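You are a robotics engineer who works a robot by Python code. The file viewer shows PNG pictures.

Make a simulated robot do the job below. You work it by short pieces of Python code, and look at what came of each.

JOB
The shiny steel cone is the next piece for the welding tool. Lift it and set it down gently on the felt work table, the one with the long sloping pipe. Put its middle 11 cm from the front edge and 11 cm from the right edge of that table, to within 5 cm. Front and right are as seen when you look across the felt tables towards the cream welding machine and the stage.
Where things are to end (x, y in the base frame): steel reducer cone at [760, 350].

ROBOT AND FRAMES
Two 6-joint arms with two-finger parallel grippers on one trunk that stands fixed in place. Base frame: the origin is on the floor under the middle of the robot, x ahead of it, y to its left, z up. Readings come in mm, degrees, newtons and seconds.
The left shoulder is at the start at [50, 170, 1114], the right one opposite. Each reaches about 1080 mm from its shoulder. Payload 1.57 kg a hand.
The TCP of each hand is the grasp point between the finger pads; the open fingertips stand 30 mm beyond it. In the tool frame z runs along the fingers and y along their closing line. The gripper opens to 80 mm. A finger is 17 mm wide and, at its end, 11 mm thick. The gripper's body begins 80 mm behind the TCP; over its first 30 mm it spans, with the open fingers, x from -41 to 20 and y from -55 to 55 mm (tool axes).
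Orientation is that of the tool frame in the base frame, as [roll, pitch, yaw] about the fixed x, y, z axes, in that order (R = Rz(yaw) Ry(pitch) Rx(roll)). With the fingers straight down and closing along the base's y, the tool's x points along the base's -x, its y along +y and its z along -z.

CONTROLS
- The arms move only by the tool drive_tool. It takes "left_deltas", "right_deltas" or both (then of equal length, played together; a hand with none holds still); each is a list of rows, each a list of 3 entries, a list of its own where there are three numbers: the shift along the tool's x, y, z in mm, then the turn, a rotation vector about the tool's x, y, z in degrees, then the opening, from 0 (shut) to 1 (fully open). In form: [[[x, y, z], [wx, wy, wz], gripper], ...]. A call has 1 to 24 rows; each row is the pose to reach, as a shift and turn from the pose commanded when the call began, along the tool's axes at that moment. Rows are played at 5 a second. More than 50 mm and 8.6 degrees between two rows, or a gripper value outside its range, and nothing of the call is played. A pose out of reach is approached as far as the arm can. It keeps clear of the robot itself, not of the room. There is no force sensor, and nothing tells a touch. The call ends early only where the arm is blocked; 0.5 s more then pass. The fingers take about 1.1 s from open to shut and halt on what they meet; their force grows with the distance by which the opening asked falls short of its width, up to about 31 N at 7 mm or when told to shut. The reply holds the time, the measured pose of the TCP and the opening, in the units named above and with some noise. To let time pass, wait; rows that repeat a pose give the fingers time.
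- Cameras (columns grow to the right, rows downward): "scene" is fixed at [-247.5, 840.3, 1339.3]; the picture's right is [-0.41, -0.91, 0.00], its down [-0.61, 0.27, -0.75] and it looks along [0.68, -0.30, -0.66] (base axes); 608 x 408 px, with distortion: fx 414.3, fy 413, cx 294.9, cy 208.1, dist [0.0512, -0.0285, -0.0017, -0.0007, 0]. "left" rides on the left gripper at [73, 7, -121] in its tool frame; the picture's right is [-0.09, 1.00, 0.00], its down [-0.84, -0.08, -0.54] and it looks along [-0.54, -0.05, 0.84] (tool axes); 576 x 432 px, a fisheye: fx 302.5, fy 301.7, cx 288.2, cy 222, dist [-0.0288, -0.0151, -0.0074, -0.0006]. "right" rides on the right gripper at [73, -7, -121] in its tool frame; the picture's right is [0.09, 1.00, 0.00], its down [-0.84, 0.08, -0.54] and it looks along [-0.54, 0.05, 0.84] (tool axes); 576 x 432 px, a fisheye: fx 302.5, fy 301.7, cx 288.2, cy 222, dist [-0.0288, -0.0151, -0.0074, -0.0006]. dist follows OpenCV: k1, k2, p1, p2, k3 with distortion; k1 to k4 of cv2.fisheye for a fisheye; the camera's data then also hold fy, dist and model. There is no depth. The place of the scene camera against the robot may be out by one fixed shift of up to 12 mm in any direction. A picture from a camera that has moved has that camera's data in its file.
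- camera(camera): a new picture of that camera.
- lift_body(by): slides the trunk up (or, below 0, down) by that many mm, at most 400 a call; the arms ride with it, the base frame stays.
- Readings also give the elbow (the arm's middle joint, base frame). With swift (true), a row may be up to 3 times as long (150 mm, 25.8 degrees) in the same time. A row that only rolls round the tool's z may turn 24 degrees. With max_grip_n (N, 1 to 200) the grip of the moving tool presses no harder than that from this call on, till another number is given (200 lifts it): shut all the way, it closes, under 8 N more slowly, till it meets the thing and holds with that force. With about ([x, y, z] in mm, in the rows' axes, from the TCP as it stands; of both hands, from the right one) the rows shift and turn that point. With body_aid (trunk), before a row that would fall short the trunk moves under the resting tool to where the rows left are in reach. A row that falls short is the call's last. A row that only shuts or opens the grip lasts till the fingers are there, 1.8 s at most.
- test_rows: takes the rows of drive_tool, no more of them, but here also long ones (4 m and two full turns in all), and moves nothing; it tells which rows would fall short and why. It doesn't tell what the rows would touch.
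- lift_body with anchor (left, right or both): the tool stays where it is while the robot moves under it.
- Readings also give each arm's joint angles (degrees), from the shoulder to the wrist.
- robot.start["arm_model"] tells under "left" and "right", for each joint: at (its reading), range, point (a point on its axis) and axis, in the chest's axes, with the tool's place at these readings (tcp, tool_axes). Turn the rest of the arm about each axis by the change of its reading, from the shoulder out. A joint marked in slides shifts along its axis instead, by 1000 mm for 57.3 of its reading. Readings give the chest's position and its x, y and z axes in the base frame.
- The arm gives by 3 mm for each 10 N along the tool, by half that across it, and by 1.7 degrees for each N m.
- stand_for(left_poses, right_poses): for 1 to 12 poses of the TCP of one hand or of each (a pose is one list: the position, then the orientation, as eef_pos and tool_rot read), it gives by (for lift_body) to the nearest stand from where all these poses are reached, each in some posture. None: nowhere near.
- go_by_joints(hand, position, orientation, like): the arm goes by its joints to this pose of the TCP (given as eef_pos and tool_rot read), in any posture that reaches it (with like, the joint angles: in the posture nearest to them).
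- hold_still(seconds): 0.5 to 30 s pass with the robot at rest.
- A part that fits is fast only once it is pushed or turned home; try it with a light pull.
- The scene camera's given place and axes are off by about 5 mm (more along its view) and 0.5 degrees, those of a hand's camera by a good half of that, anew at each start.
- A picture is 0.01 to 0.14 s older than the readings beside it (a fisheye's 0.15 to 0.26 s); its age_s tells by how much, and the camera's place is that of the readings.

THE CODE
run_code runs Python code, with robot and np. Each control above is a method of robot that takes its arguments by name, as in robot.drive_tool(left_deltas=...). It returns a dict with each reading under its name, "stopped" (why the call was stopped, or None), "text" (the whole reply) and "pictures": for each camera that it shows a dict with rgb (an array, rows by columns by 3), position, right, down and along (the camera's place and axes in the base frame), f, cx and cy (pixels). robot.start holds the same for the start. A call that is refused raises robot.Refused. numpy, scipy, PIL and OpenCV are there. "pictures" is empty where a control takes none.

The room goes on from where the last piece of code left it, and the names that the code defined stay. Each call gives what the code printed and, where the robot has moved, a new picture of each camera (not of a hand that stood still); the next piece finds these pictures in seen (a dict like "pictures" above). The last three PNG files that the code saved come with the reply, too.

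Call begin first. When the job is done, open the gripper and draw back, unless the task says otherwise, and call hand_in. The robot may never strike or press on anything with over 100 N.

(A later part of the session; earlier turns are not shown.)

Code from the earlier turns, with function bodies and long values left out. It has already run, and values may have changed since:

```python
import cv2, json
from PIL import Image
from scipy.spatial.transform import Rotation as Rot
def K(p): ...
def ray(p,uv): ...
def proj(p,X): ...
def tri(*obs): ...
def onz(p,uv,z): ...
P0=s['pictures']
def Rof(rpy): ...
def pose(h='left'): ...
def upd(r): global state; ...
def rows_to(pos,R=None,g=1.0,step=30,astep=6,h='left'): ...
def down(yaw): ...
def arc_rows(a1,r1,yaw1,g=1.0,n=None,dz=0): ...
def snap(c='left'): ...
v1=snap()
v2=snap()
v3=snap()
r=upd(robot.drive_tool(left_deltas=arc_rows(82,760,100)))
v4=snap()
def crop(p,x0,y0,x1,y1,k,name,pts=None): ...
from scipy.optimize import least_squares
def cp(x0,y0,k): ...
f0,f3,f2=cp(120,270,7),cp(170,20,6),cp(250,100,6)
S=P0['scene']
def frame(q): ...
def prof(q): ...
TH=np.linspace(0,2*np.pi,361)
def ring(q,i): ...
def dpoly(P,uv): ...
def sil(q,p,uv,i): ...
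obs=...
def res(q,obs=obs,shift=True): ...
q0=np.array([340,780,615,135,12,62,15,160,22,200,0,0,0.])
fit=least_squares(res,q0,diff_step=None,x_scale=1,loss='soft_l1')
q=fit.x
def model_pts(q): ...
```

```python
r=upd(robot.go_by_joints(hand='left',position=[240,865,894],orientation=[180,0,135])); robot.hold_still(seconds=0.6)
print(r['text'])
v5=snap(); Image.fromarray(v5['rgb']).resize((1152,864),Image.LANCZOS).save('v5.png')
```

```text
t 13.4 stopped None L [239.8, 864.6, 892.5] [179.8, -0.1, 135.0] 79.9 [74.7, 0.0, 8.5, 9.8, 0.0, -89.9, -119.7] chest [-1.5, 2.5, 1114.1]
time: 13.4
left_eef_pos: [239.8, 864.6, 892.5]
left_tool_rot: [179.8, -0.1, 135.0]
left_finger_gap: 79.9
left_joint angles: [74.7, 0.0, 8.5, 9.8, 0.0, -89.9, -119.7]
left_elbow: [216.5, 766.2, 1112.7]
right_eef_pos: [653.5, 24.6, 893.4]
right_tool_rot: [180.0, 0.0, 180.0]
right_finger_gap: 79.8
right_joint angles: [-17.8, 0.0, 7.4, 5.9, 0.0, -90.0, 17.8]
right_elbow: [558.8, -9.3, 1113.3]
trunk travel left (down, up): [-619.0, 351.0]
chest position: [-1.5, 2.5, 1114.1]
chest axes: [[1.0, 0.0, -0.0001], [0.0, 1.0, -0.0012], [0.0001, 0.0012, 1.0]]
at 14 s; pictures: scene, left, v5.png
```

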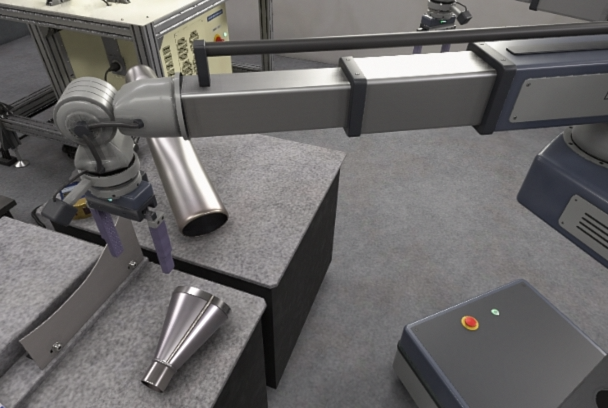

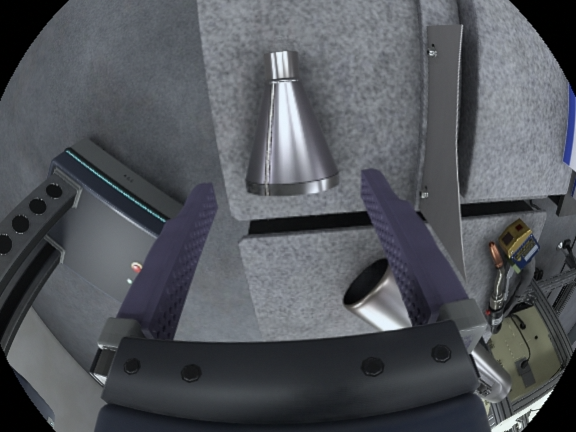

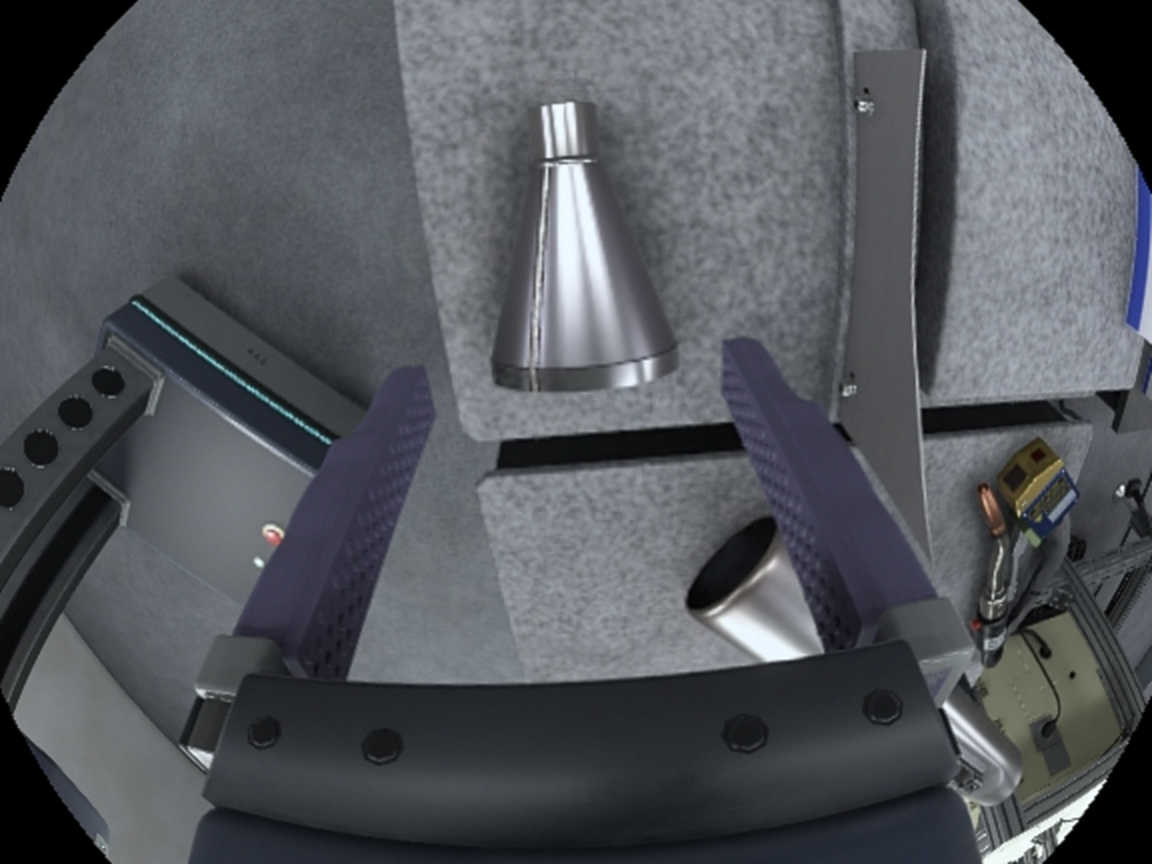

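```python
r=upd(robot.lift_body(by=-130)); robot.hold_still(seconds=0.6)
v6=snap()
f5=cp(230,35,6);crop(v5,230,35,360,210,6,'c5.png');f6=cp(200,55,5);crop(v6,200,55,390,300,5,'c6.png');
```

```text
t 16.0 stopped None L [240.6, 864.6, 761.8] [179.9, 0.0, 135.1] 79.9 [74.7, 0.0, 8.5, 9.8, 0.0, -89.9, -119.6] chest [0.0, 1.7, 982.5]
at 17 s; pictures: scene, right, left, c5.png, c6.png
```

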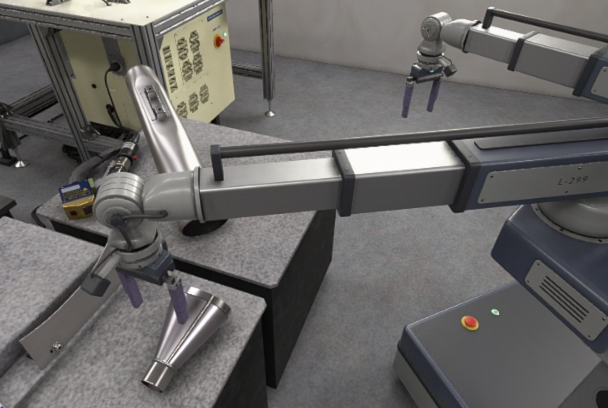

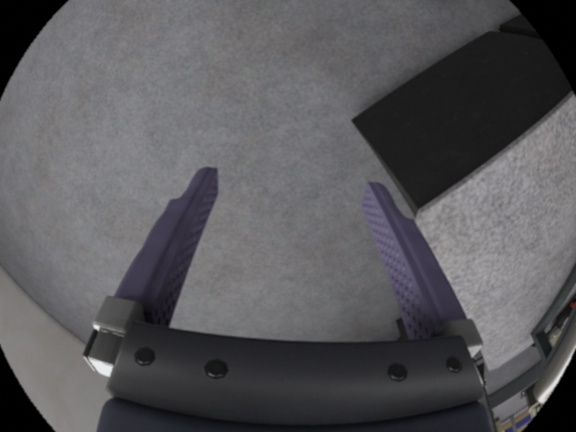

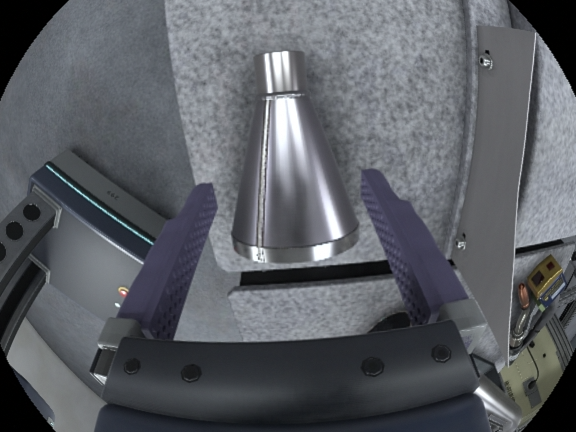

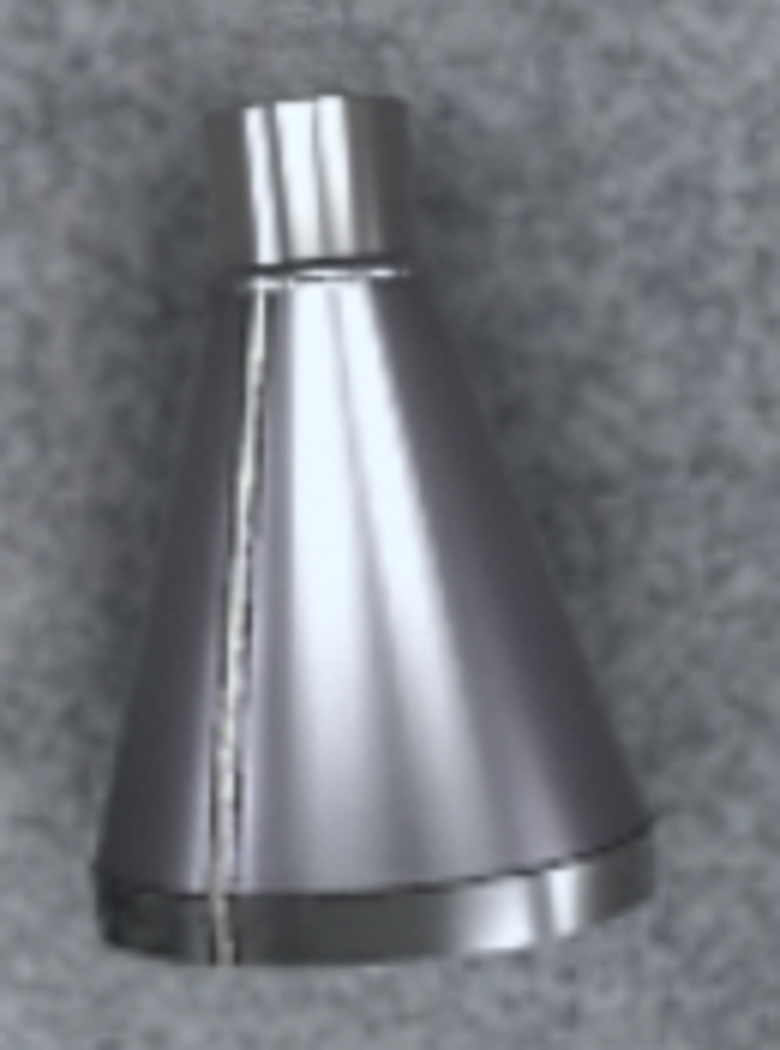

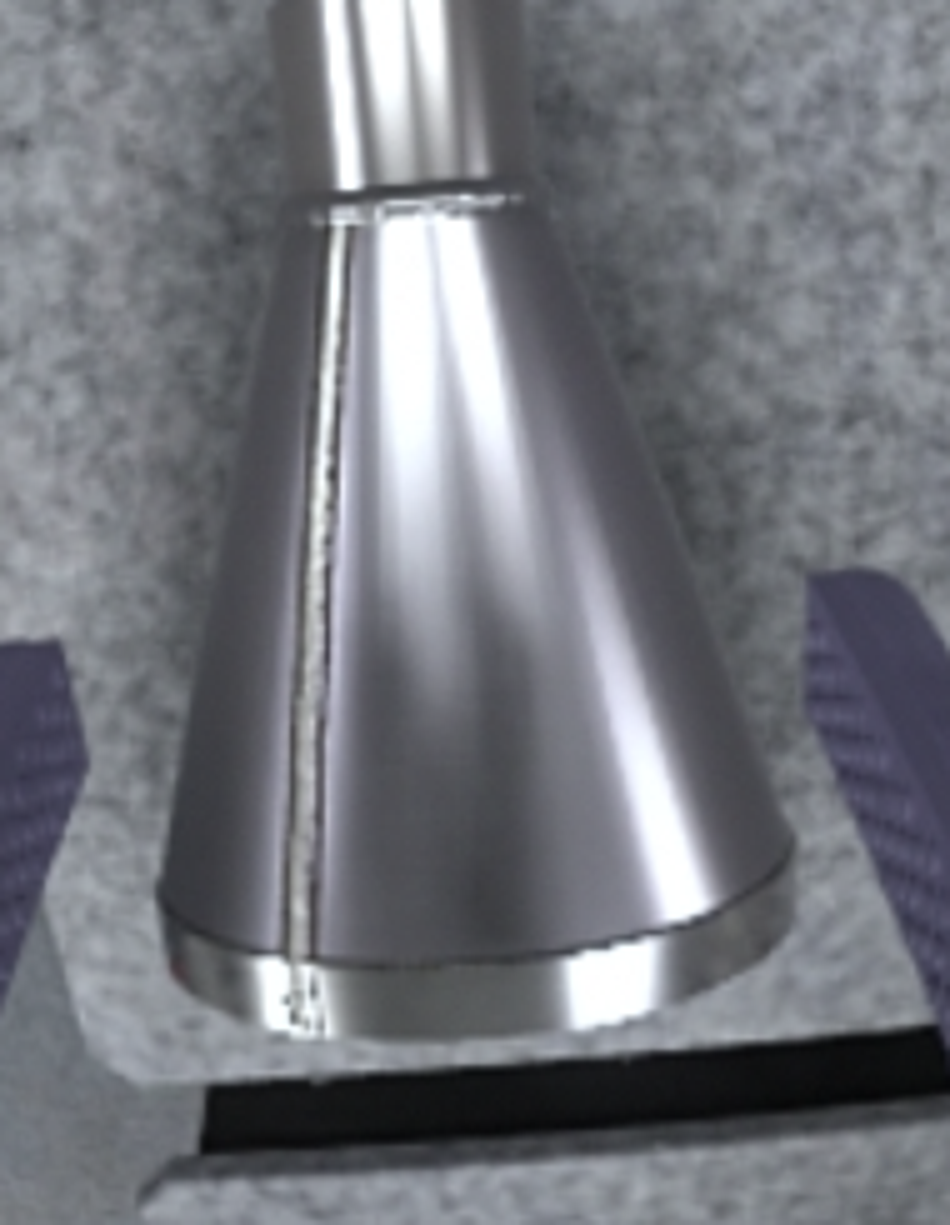

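```python
X0,X1,Y0,Y1=-100,1100,100,1300
def ortho(p,z,mm=1.0):
    xs=np.arange(X0,X1,mm);ys=np.arange(Y0,Y1,mm);gx,gy=np.meshgrid(xs,ys)
    uv=proj(p,np.stack([gx.ravel(),gy.ravel(),np.full(gx.size,z)],1)).astype(np.float32).reshape(*gx.shape,2)
    im=cv2.remap(p['rgb'],uv[...,0],uv[...,1],cv2.INTER_CUBIC)
    m=np.full(p['rgb'].shape[:2],255,np.uint8)
    cv2.fillPoly(m,[np.array([(190,178),(220,178),(222,215),(180,335),(400,320),(356,200),(356,165),(385,165),(420,205),(490,310),(495,432),(85,432),(85,330),(160,220)])],0)
    yy,xx=np.mgrid[:432,:576];m[np.hypot(xx-288,yy-222)>280]=0
    return im,cv2.remap(m,uv[...,0],uv[...,1],cv2.INTER_NEAREST)
V=[P0['left'],v1,v2,v3,v4,v5,v6]
def table_of(x,y):
    u=((x-756)*-0.7071+(y-200)*0.7071); w=((x-756)*0.7071+(y-200)*0.7071)
    if 20<u<570 and 20<w<(500 if u<250 else 150): return 0
    if 660<u<1200 and 25<w<250 and not(670<u<930 and 40<w<230): return 1
    return None
def matches(V,zs=(555,555)):
    O=[ortho(p,zs[0]) for p in V]
    G=[]
    for im,m in O:
        g=cv2.cvtColor(im,cv2.COLOR_RGB2GRAY).astype(np.float32);G.append(cv2.GaussianBlur(g,(0,0),1.2)-cv2.GaussianBlur(g,(0,0),6))
    M=[];h=18;sr=18
    for i in range(len(V)):
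        for j in range(i+1,len(V)):
            for y in range(Y0+40,Y1-40,24):
                for x in range(X0+40,X1-40,24):
                    tb=table_of(x,y)
                    if tb is None: continue
                    cx,cy=x-X0,y-Y0
                    if O[i][1][cy-h:cy+h+1,cx-h:cx+h+1].min()==0 or O[j][1][cy-h-5:cy+h+6,cx-h-5:cx+h+6].min()==0: continue
                    c=cv2.matchTemplate(G[j][cy-h-sr:cy+h+sr+1,cx-h-sr:cx+h+sr+1],G[i][cy-h:cy+h+1,cx-h:cx+h+1],cv2.TM_CCOEFF_NORMED)
                    _,mx,_,(a,b)=cv2.minMaxLoc(c)
                    if mx<0.65 or min(a,b)==0 or max(a,b)==2*sr: continue
                    da=(c[b,a-1]-c[b,a+1])/(2*(c[b,a-1]-2*mx+c[b,a+1]));db=(c[b-1,a]-c[b+1,a])/(2*(c[b-1,a]-2*mx+c[b+1,a]))
                    M.append((i,j,tb,x,y,x+a+da-sr,y+b+db-sr))
    return np.array(M),O
M,O=matches(V)
print(len(M))
for i in range(7):
    for j in range(i+1,7):
        for tb in(0,1):
            k=(M[:,0]==i)&(M[:,1]==j)&(M[:,2]==tb)
            if k.sum(): print(i,j,tb,k.sum(),np.median(M[k,5:7]-M[k,3:5],0).round(1))
Image.fromarray(np.hstack([O[1][0],O[3][0]])[::-1]).save('o.png')
```

```text
940
0 1 0 164 [ 14.2 -14.1]
2 3 0 122 [ -0.3 -12.7]
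2 3 1 72 [  1.5 -15.5]
2 4 0 71 [  0.9 -12.1]
2 4 1 77 [  1.6 -14.2]
3 4 0 94 [1.1 0.9]
3 4 1 118 [0.1 1.3]
3 5 0 54 [-3.9 -5.1]
3 5 1 22 [-3.4 -4.8]
3 6 0 16 [  4.2 -12.7]
3 6 1 11 [-1.8 -5.3]
4 5 0 43 [-4.8 -5.8]
4 5 1 22 [-3.7 -6. ]
4 6 0 16 [  3.4 -13.6]
4 6 1 11 [-2.1 -6.5]
5 6 0 16 [ 8.  -7.4]
5 6 1 11 [ 1.9 -0.4]
at 17 s; pictures: none, as the robot has not moved
```

```python
def adj(p,c):
    p=dict(p);C=np.stack([p['right'],p['down'],p['along']],1)
    U,_,Vt=np.linalg.svd(C);C=U@Vt
    p['position']=p['position']+C@c[3:6];C=C@Rot.from_rotvec(c[:3],degrees=True).as_matrix()
    p['right'],p['down'],p['along']=C.T;return p
def nrm(p,uv): return cv2.fisheye.undistortPoints(uv.reshape(-1,1,2).astype(float),K(p),np.array(p['dist'],float))[:,0]
def prep(V,M,z=555):
    N=np.zeros((len(M),2,3));N[:,:,2]=1
    for i,p in enumerate(V):
        for s_,col in((0,3),(1,5)):
            k=M[:,s_]==i
            if k.sum(): N[k,s_,:2]=nrm(p,proj(p,np.c_[M[k,col:col+2],np.full(k.sum(),z)]))
    return N
def ba(V,M,N):
    nv=len(V)
    def f(x):
        Va=[adj(adj(p,x[2:8]),x[8+6*i:14+6*i]) for i,p in enumerate(V)]
        o=np.array([p['position'] for p in Va]);C=np.array([np.stack([p['right'],p['down'],p['along']],1) for p in Va])
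        z=x[M[:,2].astype(int)];Pp=[]
        for s_ in(0,1):
            I=M[:,s_].astype(int);d=np.einsum('nij,nj->ni',C[I],N[:,s_]);Pp.append(o[I]+d*((z-o[I,2])/d[:,2])[:,None])
        return np.r_[(Pp[0]-Pp[1])[:,:2].ravel()/1.5,x[2:5]/0.4,x[5:8]/3,(x[8:].reshape(-1,6)/np.array([.12,.12,.12,.7,.7,.7])).ravel()]
    x=np.zeros(8+6*nv);x[:2]=555
    ft=least_squares(f,x,loss='soft_l1');x=ft.x
    print('z',x[:2].round(1),'cam',x[2:8].round(2),'rms',np.median(abs(ft.fun[:2*len(M)]))*1.5);print(x[8:].reshape(-1,6).round(2))
    return x,[adj(adj(p,x[2:8]),x[8+6*i:14+6*i]) for i,p in enumerate(V)]
N=prep(V,M);xb,Va=ba(V,M,N)
```

```text
z [584.  584.6] cam [ 0.2   0.29 -0.06  0.55  0.74  0.54] rms 0.08727811828322274
[[ 0.05 -0.    0.03 -0.   -0.11 -0.31]
 [ 0.01  0.01 -0.06 -0.1   0.16  0.18]
 [ 0.03  0.07 -0.04 -0.2  -0.83  1.81]
 [-0.01 -0.03  0.03  0.62  0.16 -0.43]
 [ 0.04 -0.05  0.07 -0.12 -0.01  0.21]
 [-0.08  0.03 -0.01  0.13  0.51  0.14]
 [-0.03 -0.01 -0.02 -0.15 -0.02 -0.66]]
at 17 s; pictures: none, as the robot has not moved
```

```python
a0,a1,a2,a3,a4,a5,a6=Va
f1=cp(490,10,6);f4=f3
obs2=[(a3,f3,{0:[(110,130),(108,253),(130,420),(160,580),(195,665)],1:[(187,110),(190,240),(212,420),(245,580),(265,650)],2:[(843,240),(852,300),(853,370)],3:[(1020,215),(1036,290),(1030,365)]},{1:[(300,108),(500,135),(750,190),(350,615),(550,515),(780,420)],2:[(900,200),(980,198),(900,390),(990,388)]}),
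(a2,f2,obs[2][2],obs[2][3]),
(a1,f1,{0:[(260,155),(215,230),(230,360),(290,485),(380,560),(430,470),(395,305),(322,195)]},{}),
(a5,f5,{0:[(105,945),(225,965),(400,962),(550,940),(650,897)],1:[(100,875),(225,897),(400,889),(560,860),(650,825)],2:[(250,281),(330,273),(400,271)],3:[(215,110),(300,98),(400,99)]},{1:[(190,400),(150,600),(105,810),(470,395),(560,600),(635,775)],2:[(207,150),(212,240),(410,140),(417,230)]}),
(a6,f6,{0:[(175,975),(300,1035),(450,1040),(620,1022),(780,940)],1:[(165,905),(300,957),(450,968),(620,945),(790,855)],2:[(330,215),(420,207),(510,200)]},{1:[(265,290),(215,580),(170,820),(585,290),(690,560),(770,780)],2:[(270,40),(280,160),(525,30),(535,150)]})]
q0=np.array([315,785,645,135,12.5,60,15,148,21,186.])
fit=least_squares(lambda q:res(q,obs2,False),q0,loss='soft_l1');q=fit.x
print(q.round(1),np.sqrt(np.mean(fit.fun**2)))
for i in range(4): print(i,ring(q,i)[:-1].mean(0).round(1),ring(q,i)[:,2].min().round(1),ring(q,i)[:,2].max().round(1))
crop(a4,170,20,360,145,6,'c4.png',proj(a4,model_pts(q)));crop(a6,200,35,390,280,5,'c6.png',proj(a6,model_pts(q)));
print('corner',onz(a1,(130,158),584),onz(a0,(306,68),584))
print('front edge',[onz(a1,(u/2,v/2),584) for u,v in[(400,215),(600,122),(800,55),(925,30)]])
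print('right edge',[onz(a1,(u/2,v/2),584) for u,v in[(330,430),(410,530),(530,678)]])
im=ortho(a1,584)[0].copy();cv2.circle(im,(760-X0,350-Y0),50,(255,0,0),1);Image.fromarray(im[:800,300:1200][::-1]).save('o.png')
```

```text
[316.5 787.3 617.7 135.3   4.8  64.1  16.4 142.2  22.6 182.7] 1.7774146344125357
0 [316.5 787.3 617.7] 553.9 681.5
1 [304.9 798.8 616.3] 552.5 680.2
2 [215.8 887.  605.8] 583.3 628.4
3 [187.2 915.4 602.5] 579.9 625.0
corner [753.8 202.5 584. ] [746.7 201.3 584. ]
front edge [array([640.1, 303.9, 584. ]), array([530.7, 418.2, 584. ]), array([420.3, 529.6, 584. ]), array([334.7, 615.4, 584. ])]
right edge [array([843.2, 283.3, 584. ]), array([929.8, 376.1, 584. ]), array([1117.8,  555.8,  584. ])]
at 17 s; pictures: c4.png, c6.png, o.png
```

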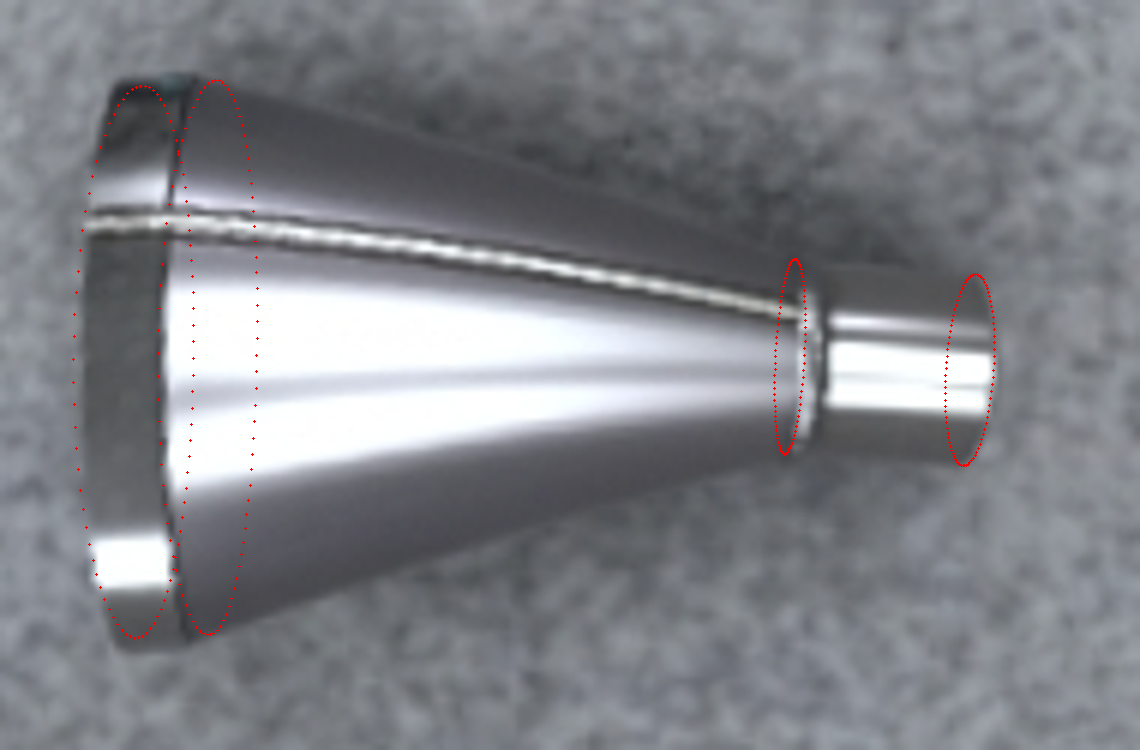

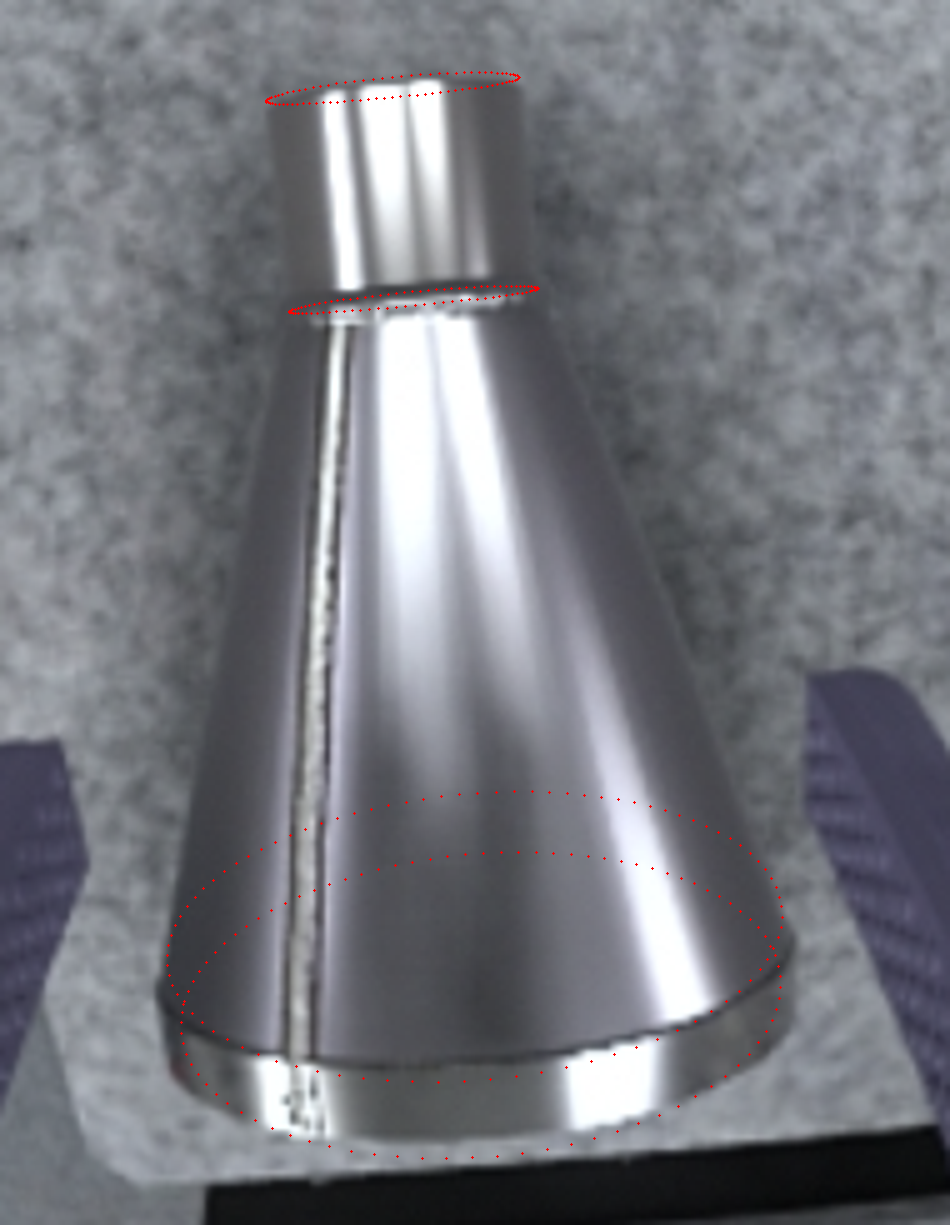

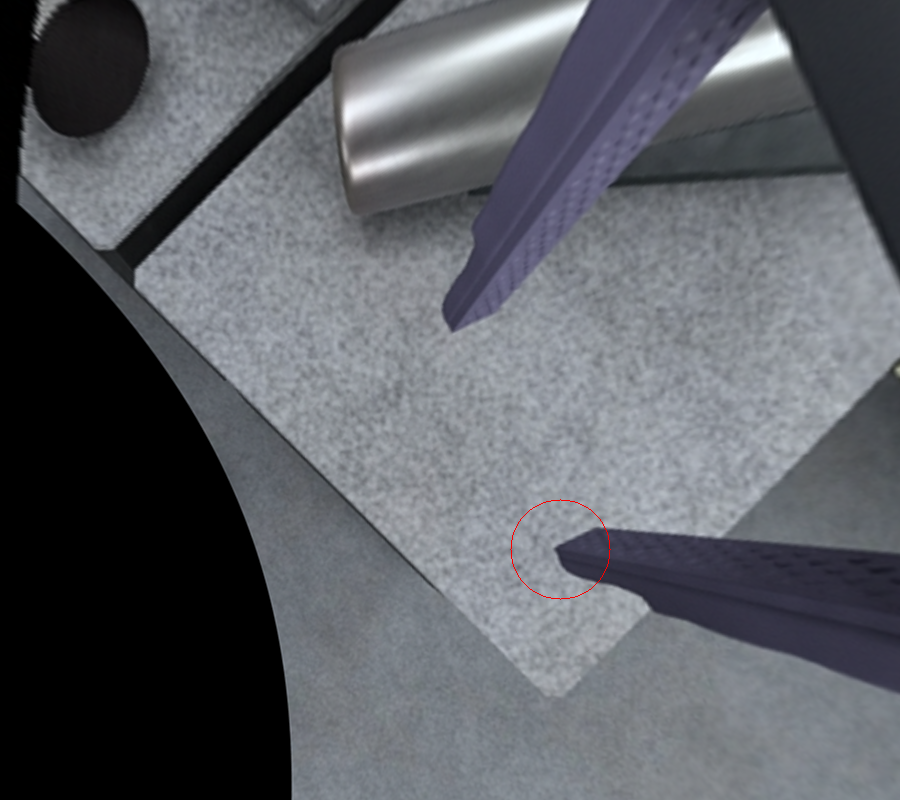

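```python
def ring2(q,i):
    B,a,e1,e2=frame(q);t,r=prof(q)[i]
    kb,ks,oz,oy=q[10:14]
    k=kb if i<2 else ks
    c=B+t*a+(oz*e2+oy*e1 if i>=2 else 0)
    return c+r*(np.outer(np.cos(TH),e1)+k*np.outer(np.sin(TH),e2))
def sil2(q,p,uv,i):
    o,d=ray(p,uv);A=ring2(q,i);Bq=ring2(q,i+1)
    n=np.cross(Bq-A,d);n/=np.linalg.norm(n,axis=1)[:,None]
    c=A[:-1].mean(0);sg=np.sign(n[0]@(o-c))
    dist=((o-A)*n).sum(1)*sg
    return dist.min()*p['f']/np.linalg.norm(c-o)
def res2(q):
    out=[]
    for p,f,rg,sl in obs2:
        for i,pts in rg.items():
            P=proj(p,ring2(q,i)); out+=[dpoly(P,np.array(f(*u))) for u in pts]
        for i,pts in sl.items(): out+=[sil2(q,p,f(*u),i) for u in pts]
    return np.array(out)
for q0 in ([315,785,630,135,5,62,15,148,21,186.,.75,1,0,0],[315,785,645,135,12,60,15,148,21,186.,1,1,0,0],[315,785,630,135,0,62,15,148,21,186.,.75,1,-20,0]):
    fit=least_squares(res2,np.array(q0,float),loss='soft_l1',x_scale=[1]*10+[.02,.05,1,1]);q=fit.x
    print(q.round(2),np.sqrt(np.mean(fit.fun**2)))
    for i in range(4): print(i,ring2(q,i)[:-1].mean(0).round(1),ring2(q,i)[:,2].min().round(1),ring2(q,i)[:,2].max().round(1))
def model_pts(q): return np.vstack([ring2(q,i)[::4] for i in range(4)])
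crop(a4,170,20,360,145,6,'c4.png',proj(a4,model_pts(q)));crop(a6,200,35,390,280,5,'c6.png',proj(a6,model_pts(q)));crop(a1,490,10,576,130,6,'c1.png',proj(a1,model_pts(q)));
```

```text
[3.1701e+02 7.8623e+02 6.3069e+02 1.3506e+02 7.7300e+00 6.4360e+01
 1.6050e+01 1.4354e+02 2.1080e+01 1.8262e+02 7.2000e-01 4.3000e-01
 1.3840e+01 3.0000e-02] 8.185199644673782
0 [317.  786.2 630.7] 584.6 676.8
1 [305.8 797.5 628.5] 582.4 674.6
2 [215.  888.  625.1] 616.1 634.0
3 [187.6 915.4 619.8] 610.9 628.8
[ 3.1886e+02  7.8527e+02  6.3256e+02  1.3608e+02  1.2370e+01  6.3310e+01
  1.5250e+01  1.4576e+02  2.4290e+01  1.8618e+02  6.9000e-01  9.4000e-01
  1.9600e+00 -1.9800e+00] 7.992359382752435
0 [318.9 785.3 632.6] 589.8 675.3
1 [308.1 795.6 629.3] 586.6 672.0
2 [217.4 885.7 603.2] 580.8 625.6
3 [188.9 913.1 594.6] 572.2 617.0
[3.1701e+02 7.8623e+02 6.3069e+02 1.3506e+02 7.7300e+00 6.4360e+01
 1.6050e+01 1.4354e+02 2.1080e+01 1.8262e+02 7.2000e-01 4.3000e-01
 1.3840e+01 3.0000e-02] 8.185126198905476
0 [317.  786.2 630.7] 584.6 676.8
1 [305.8 797.5 628.5] 582.4 674.6
2 [215.  888.  625.1] 616.1 634.0
3 [187.6 915.4 619.8] 610.9 628.8
at 17 s; pictures: c4.png, c6.png, c1.png
```

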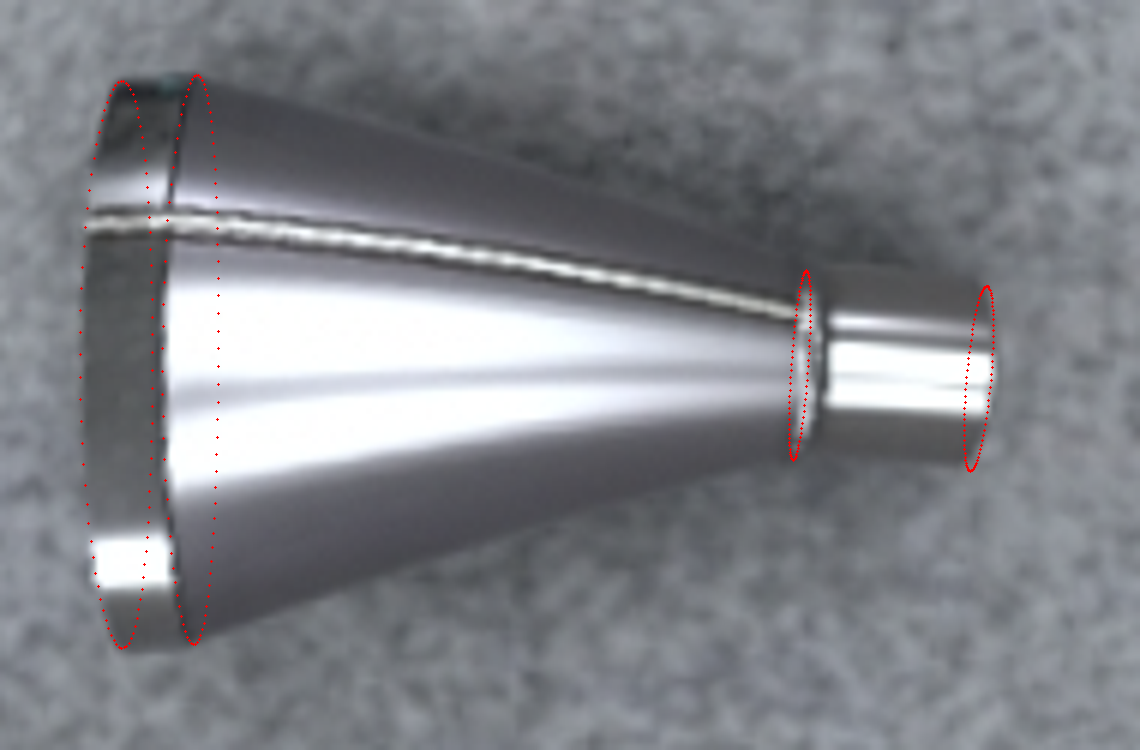

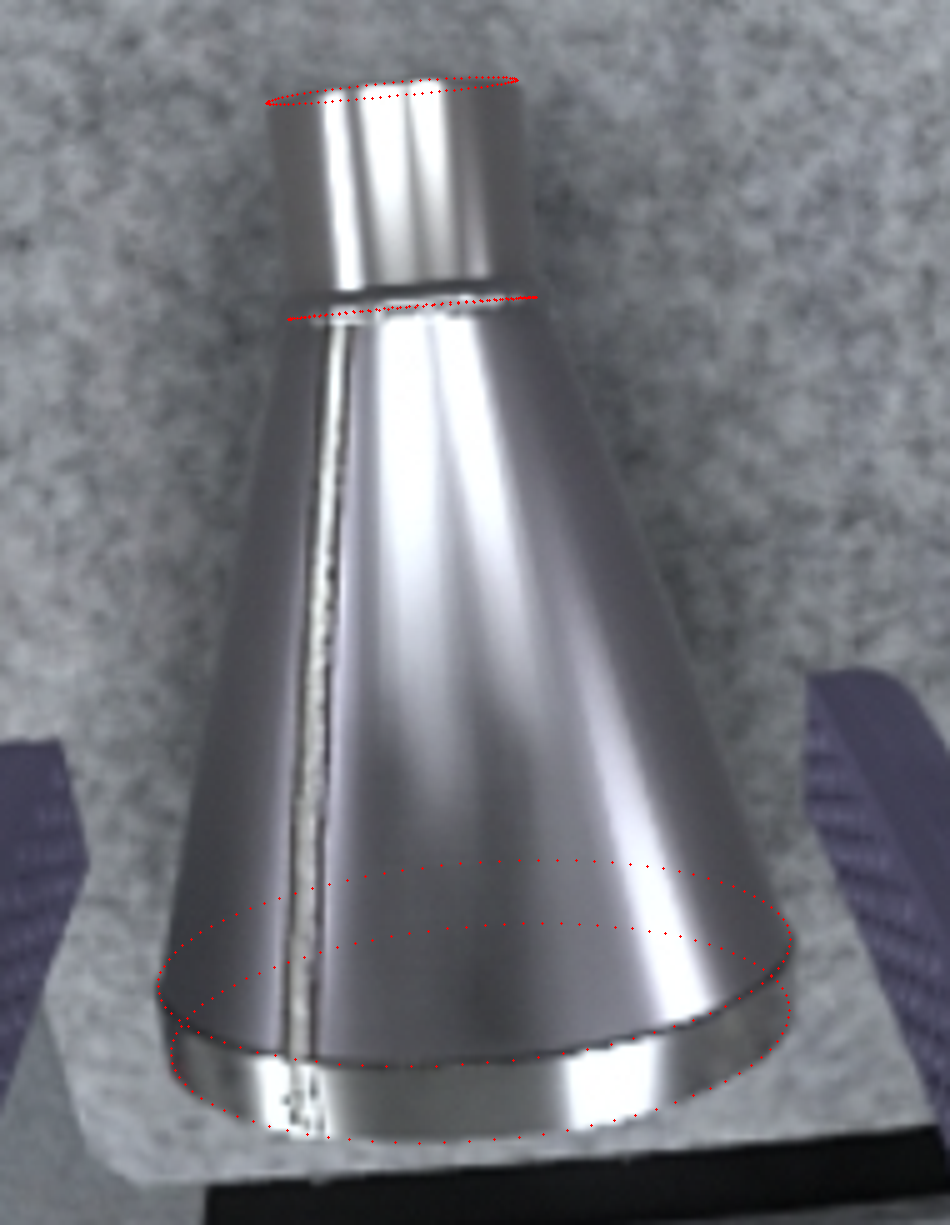

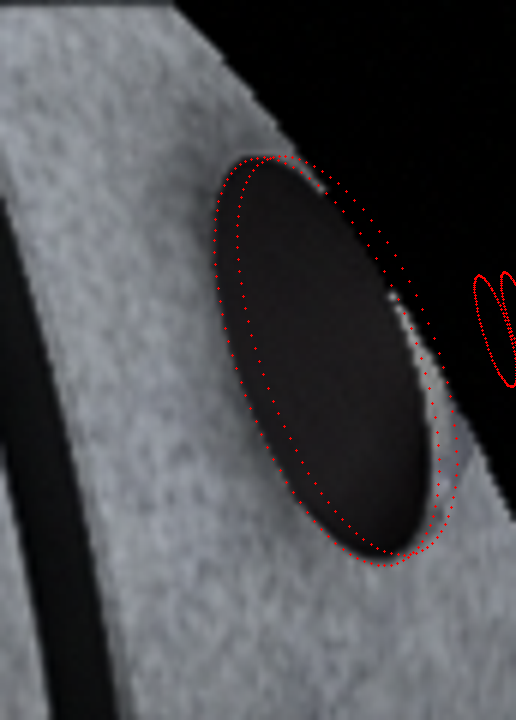

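```python
np.set_printoptions(suppress=True,linewidth=150)
def sil2(q,p,uv,i):
    o,d=ray(p,uv);A=ring2(q,i);Bq=ring2(q,i+1)
    n=np.cross(Bq-A,d);n/=np.linalg.norm(n,axis=1)[:,None]
    c=A[:-1].mean(0);sg=np.sign(np.cross(Bq[:-1].mean(0)-c,d)@(o-c))
    return (((o-A)*n).sum(1)*sg).min()*p['f']/np.linalg.norm(c-o)
for q0 in ([317,786,630,135,8,64,15,145,22,183.,.72,1,0,0],[317,786,630,135,8,64,15,145,22,183.,.72,.72,0,0]):
    fit=least_squares(res2,np.array(q0,float),loss='soft_l1',x_scale=[1]*10+[.02,.05,1,1]);q=fit.x
    print(q.round(2),np.sqrt(np.mean(fit.fun**2)))
    for i in range(4): print(i,ring2(q,i)[:-1].mean(0).round(1),ring2(q,i)[:,2].min().round(1),ring2(q,i)[:,2].max().round(1))
crop(a4,170,20,360,145,6,'c4.png',proj(a4,model_pts(q)));crop(a6,200,35,390,280,5,'c6.png',proj(a6,model_pts(q)));
# shell centroid
Ar=0;Cm=0
for i in range(3):
    A=ring2(q,i);Bq=ring2(q,i+1)
    for T in ((A[:-1],A[1:],Bq[:-1]),(A[1:],Bq[1:],Bq[:-1])):
        ar=np.linalg.norm(np.cross(T[1]-T[0],T[2]-T[0]),axis=1)/2;Ar+=ar.sum();Cm=Cm+(ar[:,None]*(T[0]+T[1]+T[2])/3).sum(0)
Cm/=Ar;B,ax,e1,e2=frame(q);print(Ar,Cm,(Cm-B)@ax)
```

```text
[317.02 786.36 631.24 135.02   7.72  64.22  16.08 143.65  22.33 183.02   0.72   1.18  -1.8    0.53] 0.49749291509402915
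0 [317.  786.4 631.2] 585.6 676.9
1 [305.7 797.6 629.1] 583.4 674.8
2 [216.1 886.4 610.2] 584.2 636.2
3 [188.5 914.  604.9] 578.9 630.9
[317.02 786.36 631.24 135.02   7.72  64.22  16.08 143.65  22.33 183.02   0.72   1.18  -1.8    0.53] 0.49749295192457615
0 [317.  786.4 631.2] 585.6 676.9
1 [305.7 797.6 629.1] 583.4 674.8
2 [216.1 886.4 610.2] 584.2 636.2
3 [188.5 914.  604.9] 578.9 630.9
44547.869921786725 [263.66147498 839.35154423 620.26556272] 75.9907371141805
at 17 s; pictures: c4.png, c6.png
```

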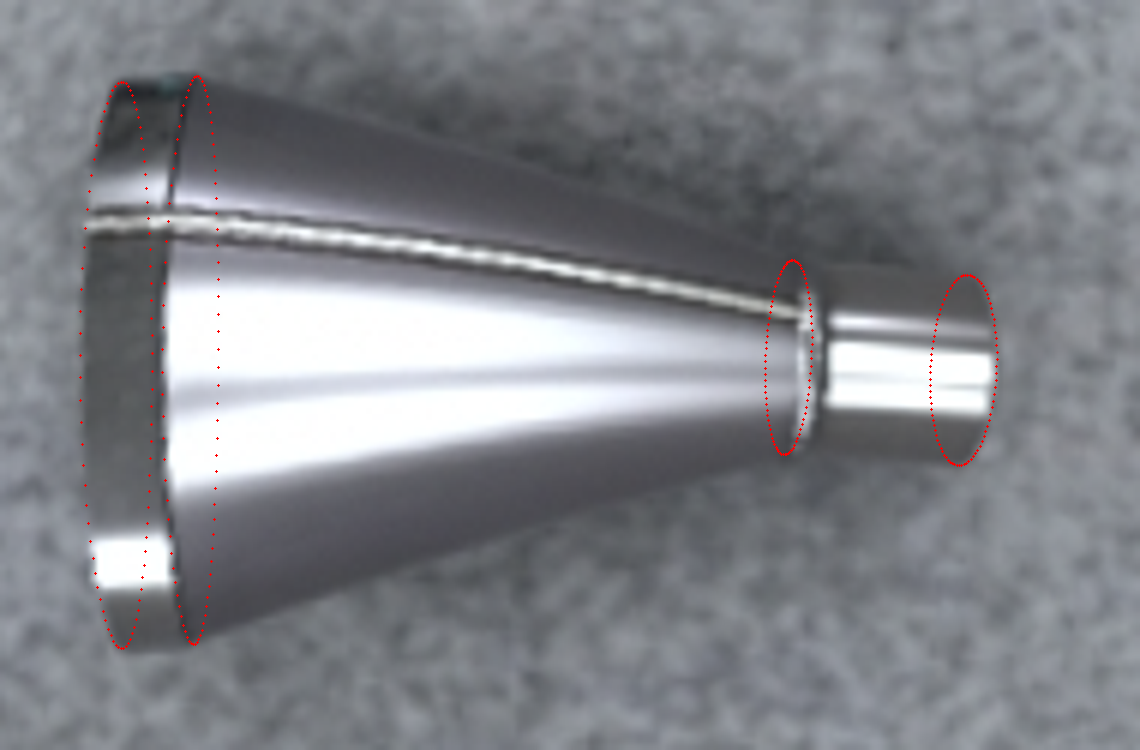

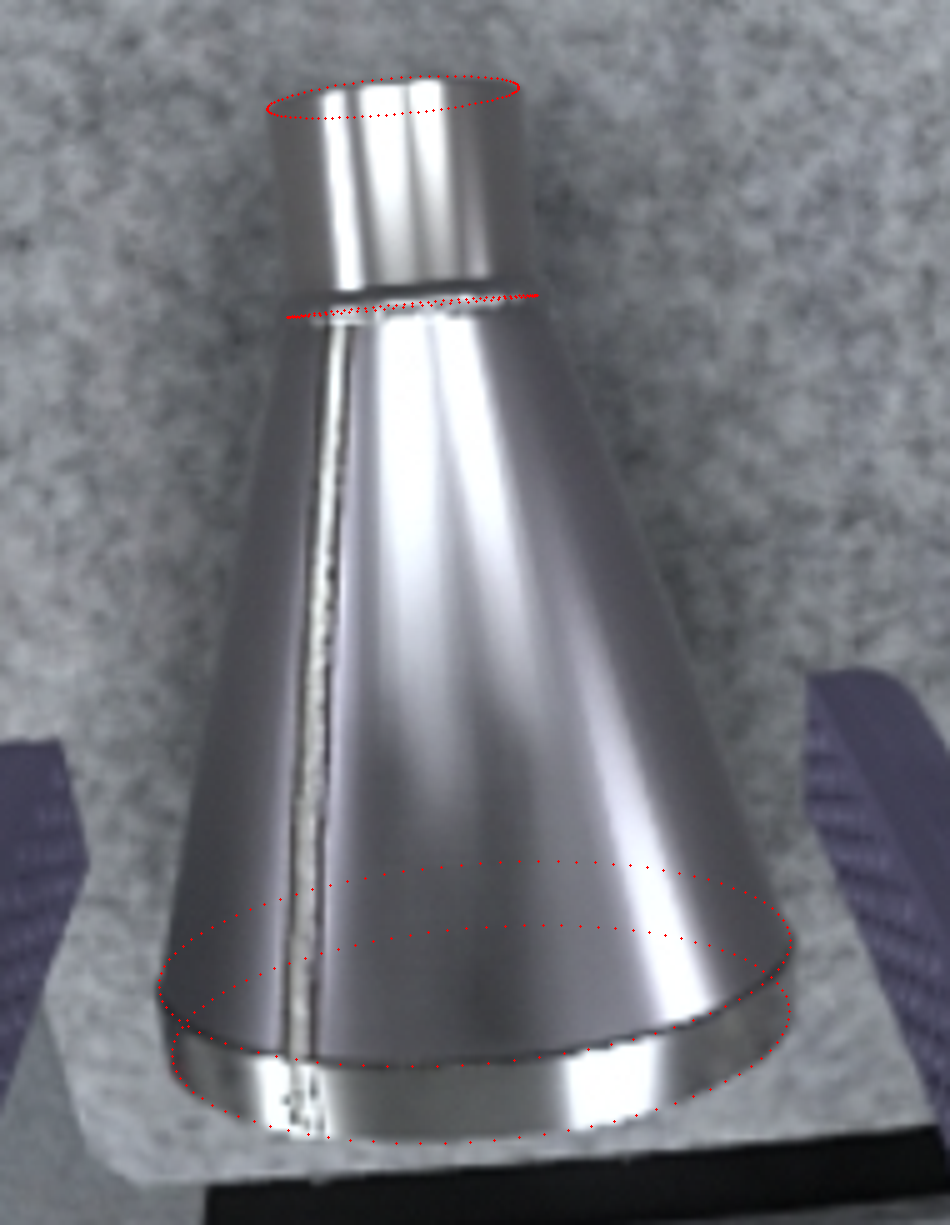

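```python
def mv(dx,dy,g,n=3,rz=0):
    r=upd(robot.drive_tool(left_deltas=[[[dx*i/n,dy*i/n,0],[0,0,rz*i/n],g] for i in range(1,n+1)]))
    for l in r['text'].split('\n'):
        if 'reach' in l or 'block' in l: print(l)
    return r
def cone_in_tool(t=100):
    p,R=pose();return R.inv().apply(B+t*ax-p).round(1)
print(cone_in_tool())
mv(14,-1.3,1.0);print(cone_in_tool())
upd(robot.lift_body(by=-95)); upd(robot.hold_still(seconds=0.6));print(cone_in_tool())
v7=snap();a7=adj(v7,xb[2:8]);crop(a7,140,20,450,360,3,'c7.png',proj(a7,model_pts(q)));
```

```text
[-10.3  -1.6 144. ]
t 17.5 stopped None L [229.3, 873.9, 762.7] [179.9, 0.0, 135.1] 79.9 [75.7, 0.0, 8.6, 10.0, 0.1, -89.9, -120.6] chest [0.0, 1.8, 982.5]
[-24.8  -0.2 144.9]
t 19.2 stopped None L [229.5, 874.2, 667.9] [179.9, 0.0, 135.1] 79.9 [75.7, 0.0, 8.6, 10.0, 0.0, -89.9, -120.6] chest [0.8, 1.3, 888.5]
t 19.8 stopped None L [229.5, 874.2, 667.9] [179.9, 0.0, 135.1] 79.9 [75.7, 0.0, 8.6, 10.0, 0.0, -89.9, -120.6] chest [0.8, 1.3, 888.5]
[-24.9  -0.4  50.1]
at 20 s; pictures: scene, right, left, c7.png
```

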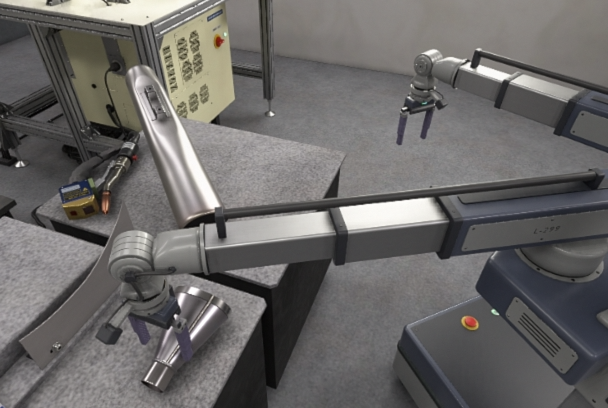

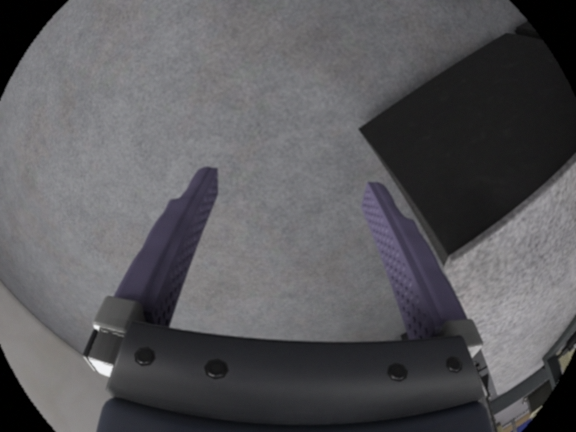

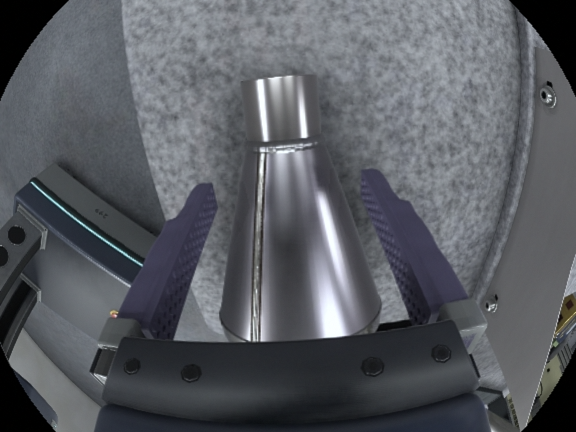

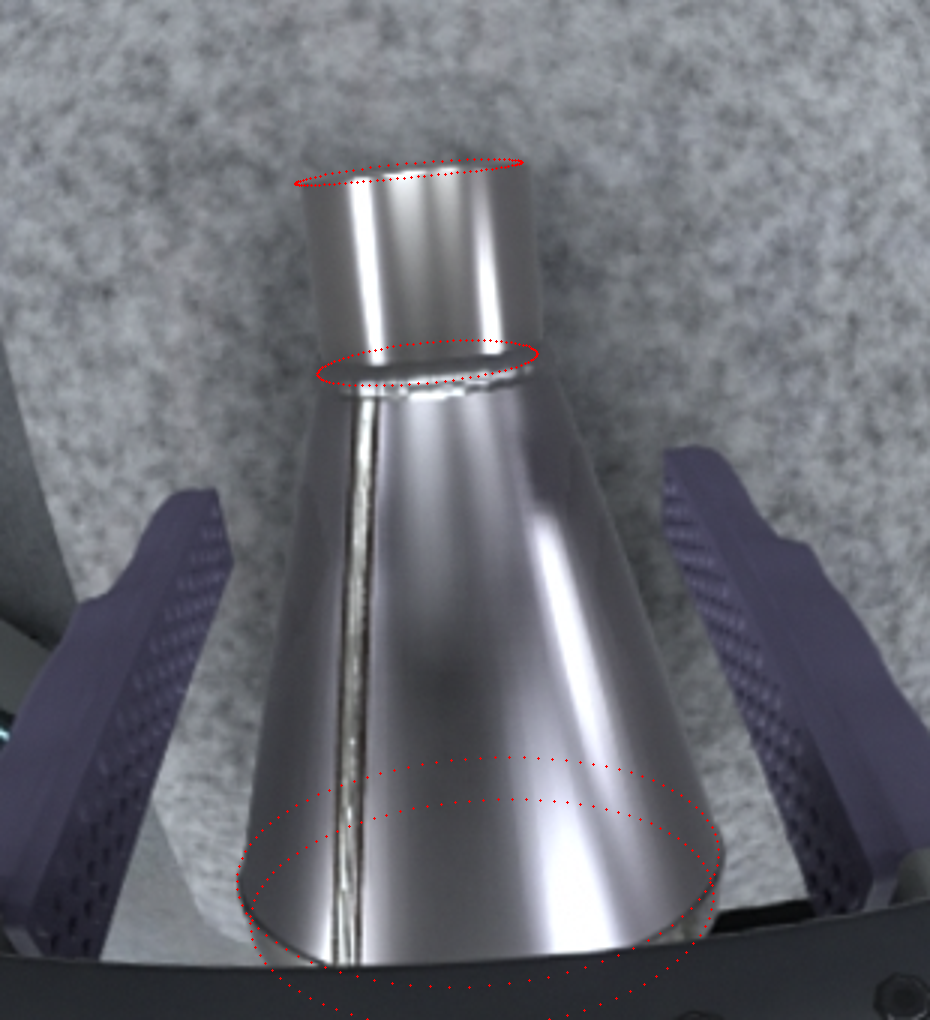

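```python
V=[P0['left'],v1,v2,v3,v4,v5,v6,v7]
M,O=matches(V,(584,584));N=prep(V,M,584);xb,Va=ba(V,M,N);print(len(M),(M[:,1]==7).sum())
upd(robot.lift_body(by=-45)); upd(robot.hold_still(seconds=0.6));print(cone_in_tool())
v8=snap();a8=adj(v8,xb[2:8]);crop(a8,140,20,450,360,3,'c8.png',proj(a8,model_pts(q)));
```

```text
z [582.1 582.6] cam [0.18 0.18 0.05 0.66 0.56 0.43] rms 0.07974071486819412
[[ 0.02  0.01  0.01 -0.24 -0.07 -0.39]
 [ 0.01  0.07 -0.08  0.52  0.16  0.46]
 [ 0.07  0.03 -0.03 -0.37 -1.35  0.8 ]
 [ 0.03 -0.07  0.01  0.61  0.56 -0.48]
 [ 0.01 -0.08  0.06 -0.2  -0.09 -0.08]
 [-0.13  0.08  0.03  0.21  0.48 -0.  ]
 [-0.04  0.02  0.02  0.09  0.01 -0.14]
 [ 0.01 -0.05 -0.02 -0.46 -0.2   0.08]]
1351 32
t 21.0 stopped None L [230.4, 874.3, 622.9] [179.9, 0.0, 135.1] 79.9 [75.7, 0.0, 8.7, 10.0, 0.0, -89.9, -120.6] chest [0.3, 1.1, 843.4]
t 21.6 stopped None L [230.4, 874.3, 622.9] [179.9, 0.0, 135.1] 79.9 [75.7, 0.0, 8.7, 10.0, 0.0, -89.9, -120.6] chest [0.3, 1.1, 843.4]
[-24.3  -1.    5.1]
at 22 s; pictures: scene, right, left, c8.png
```

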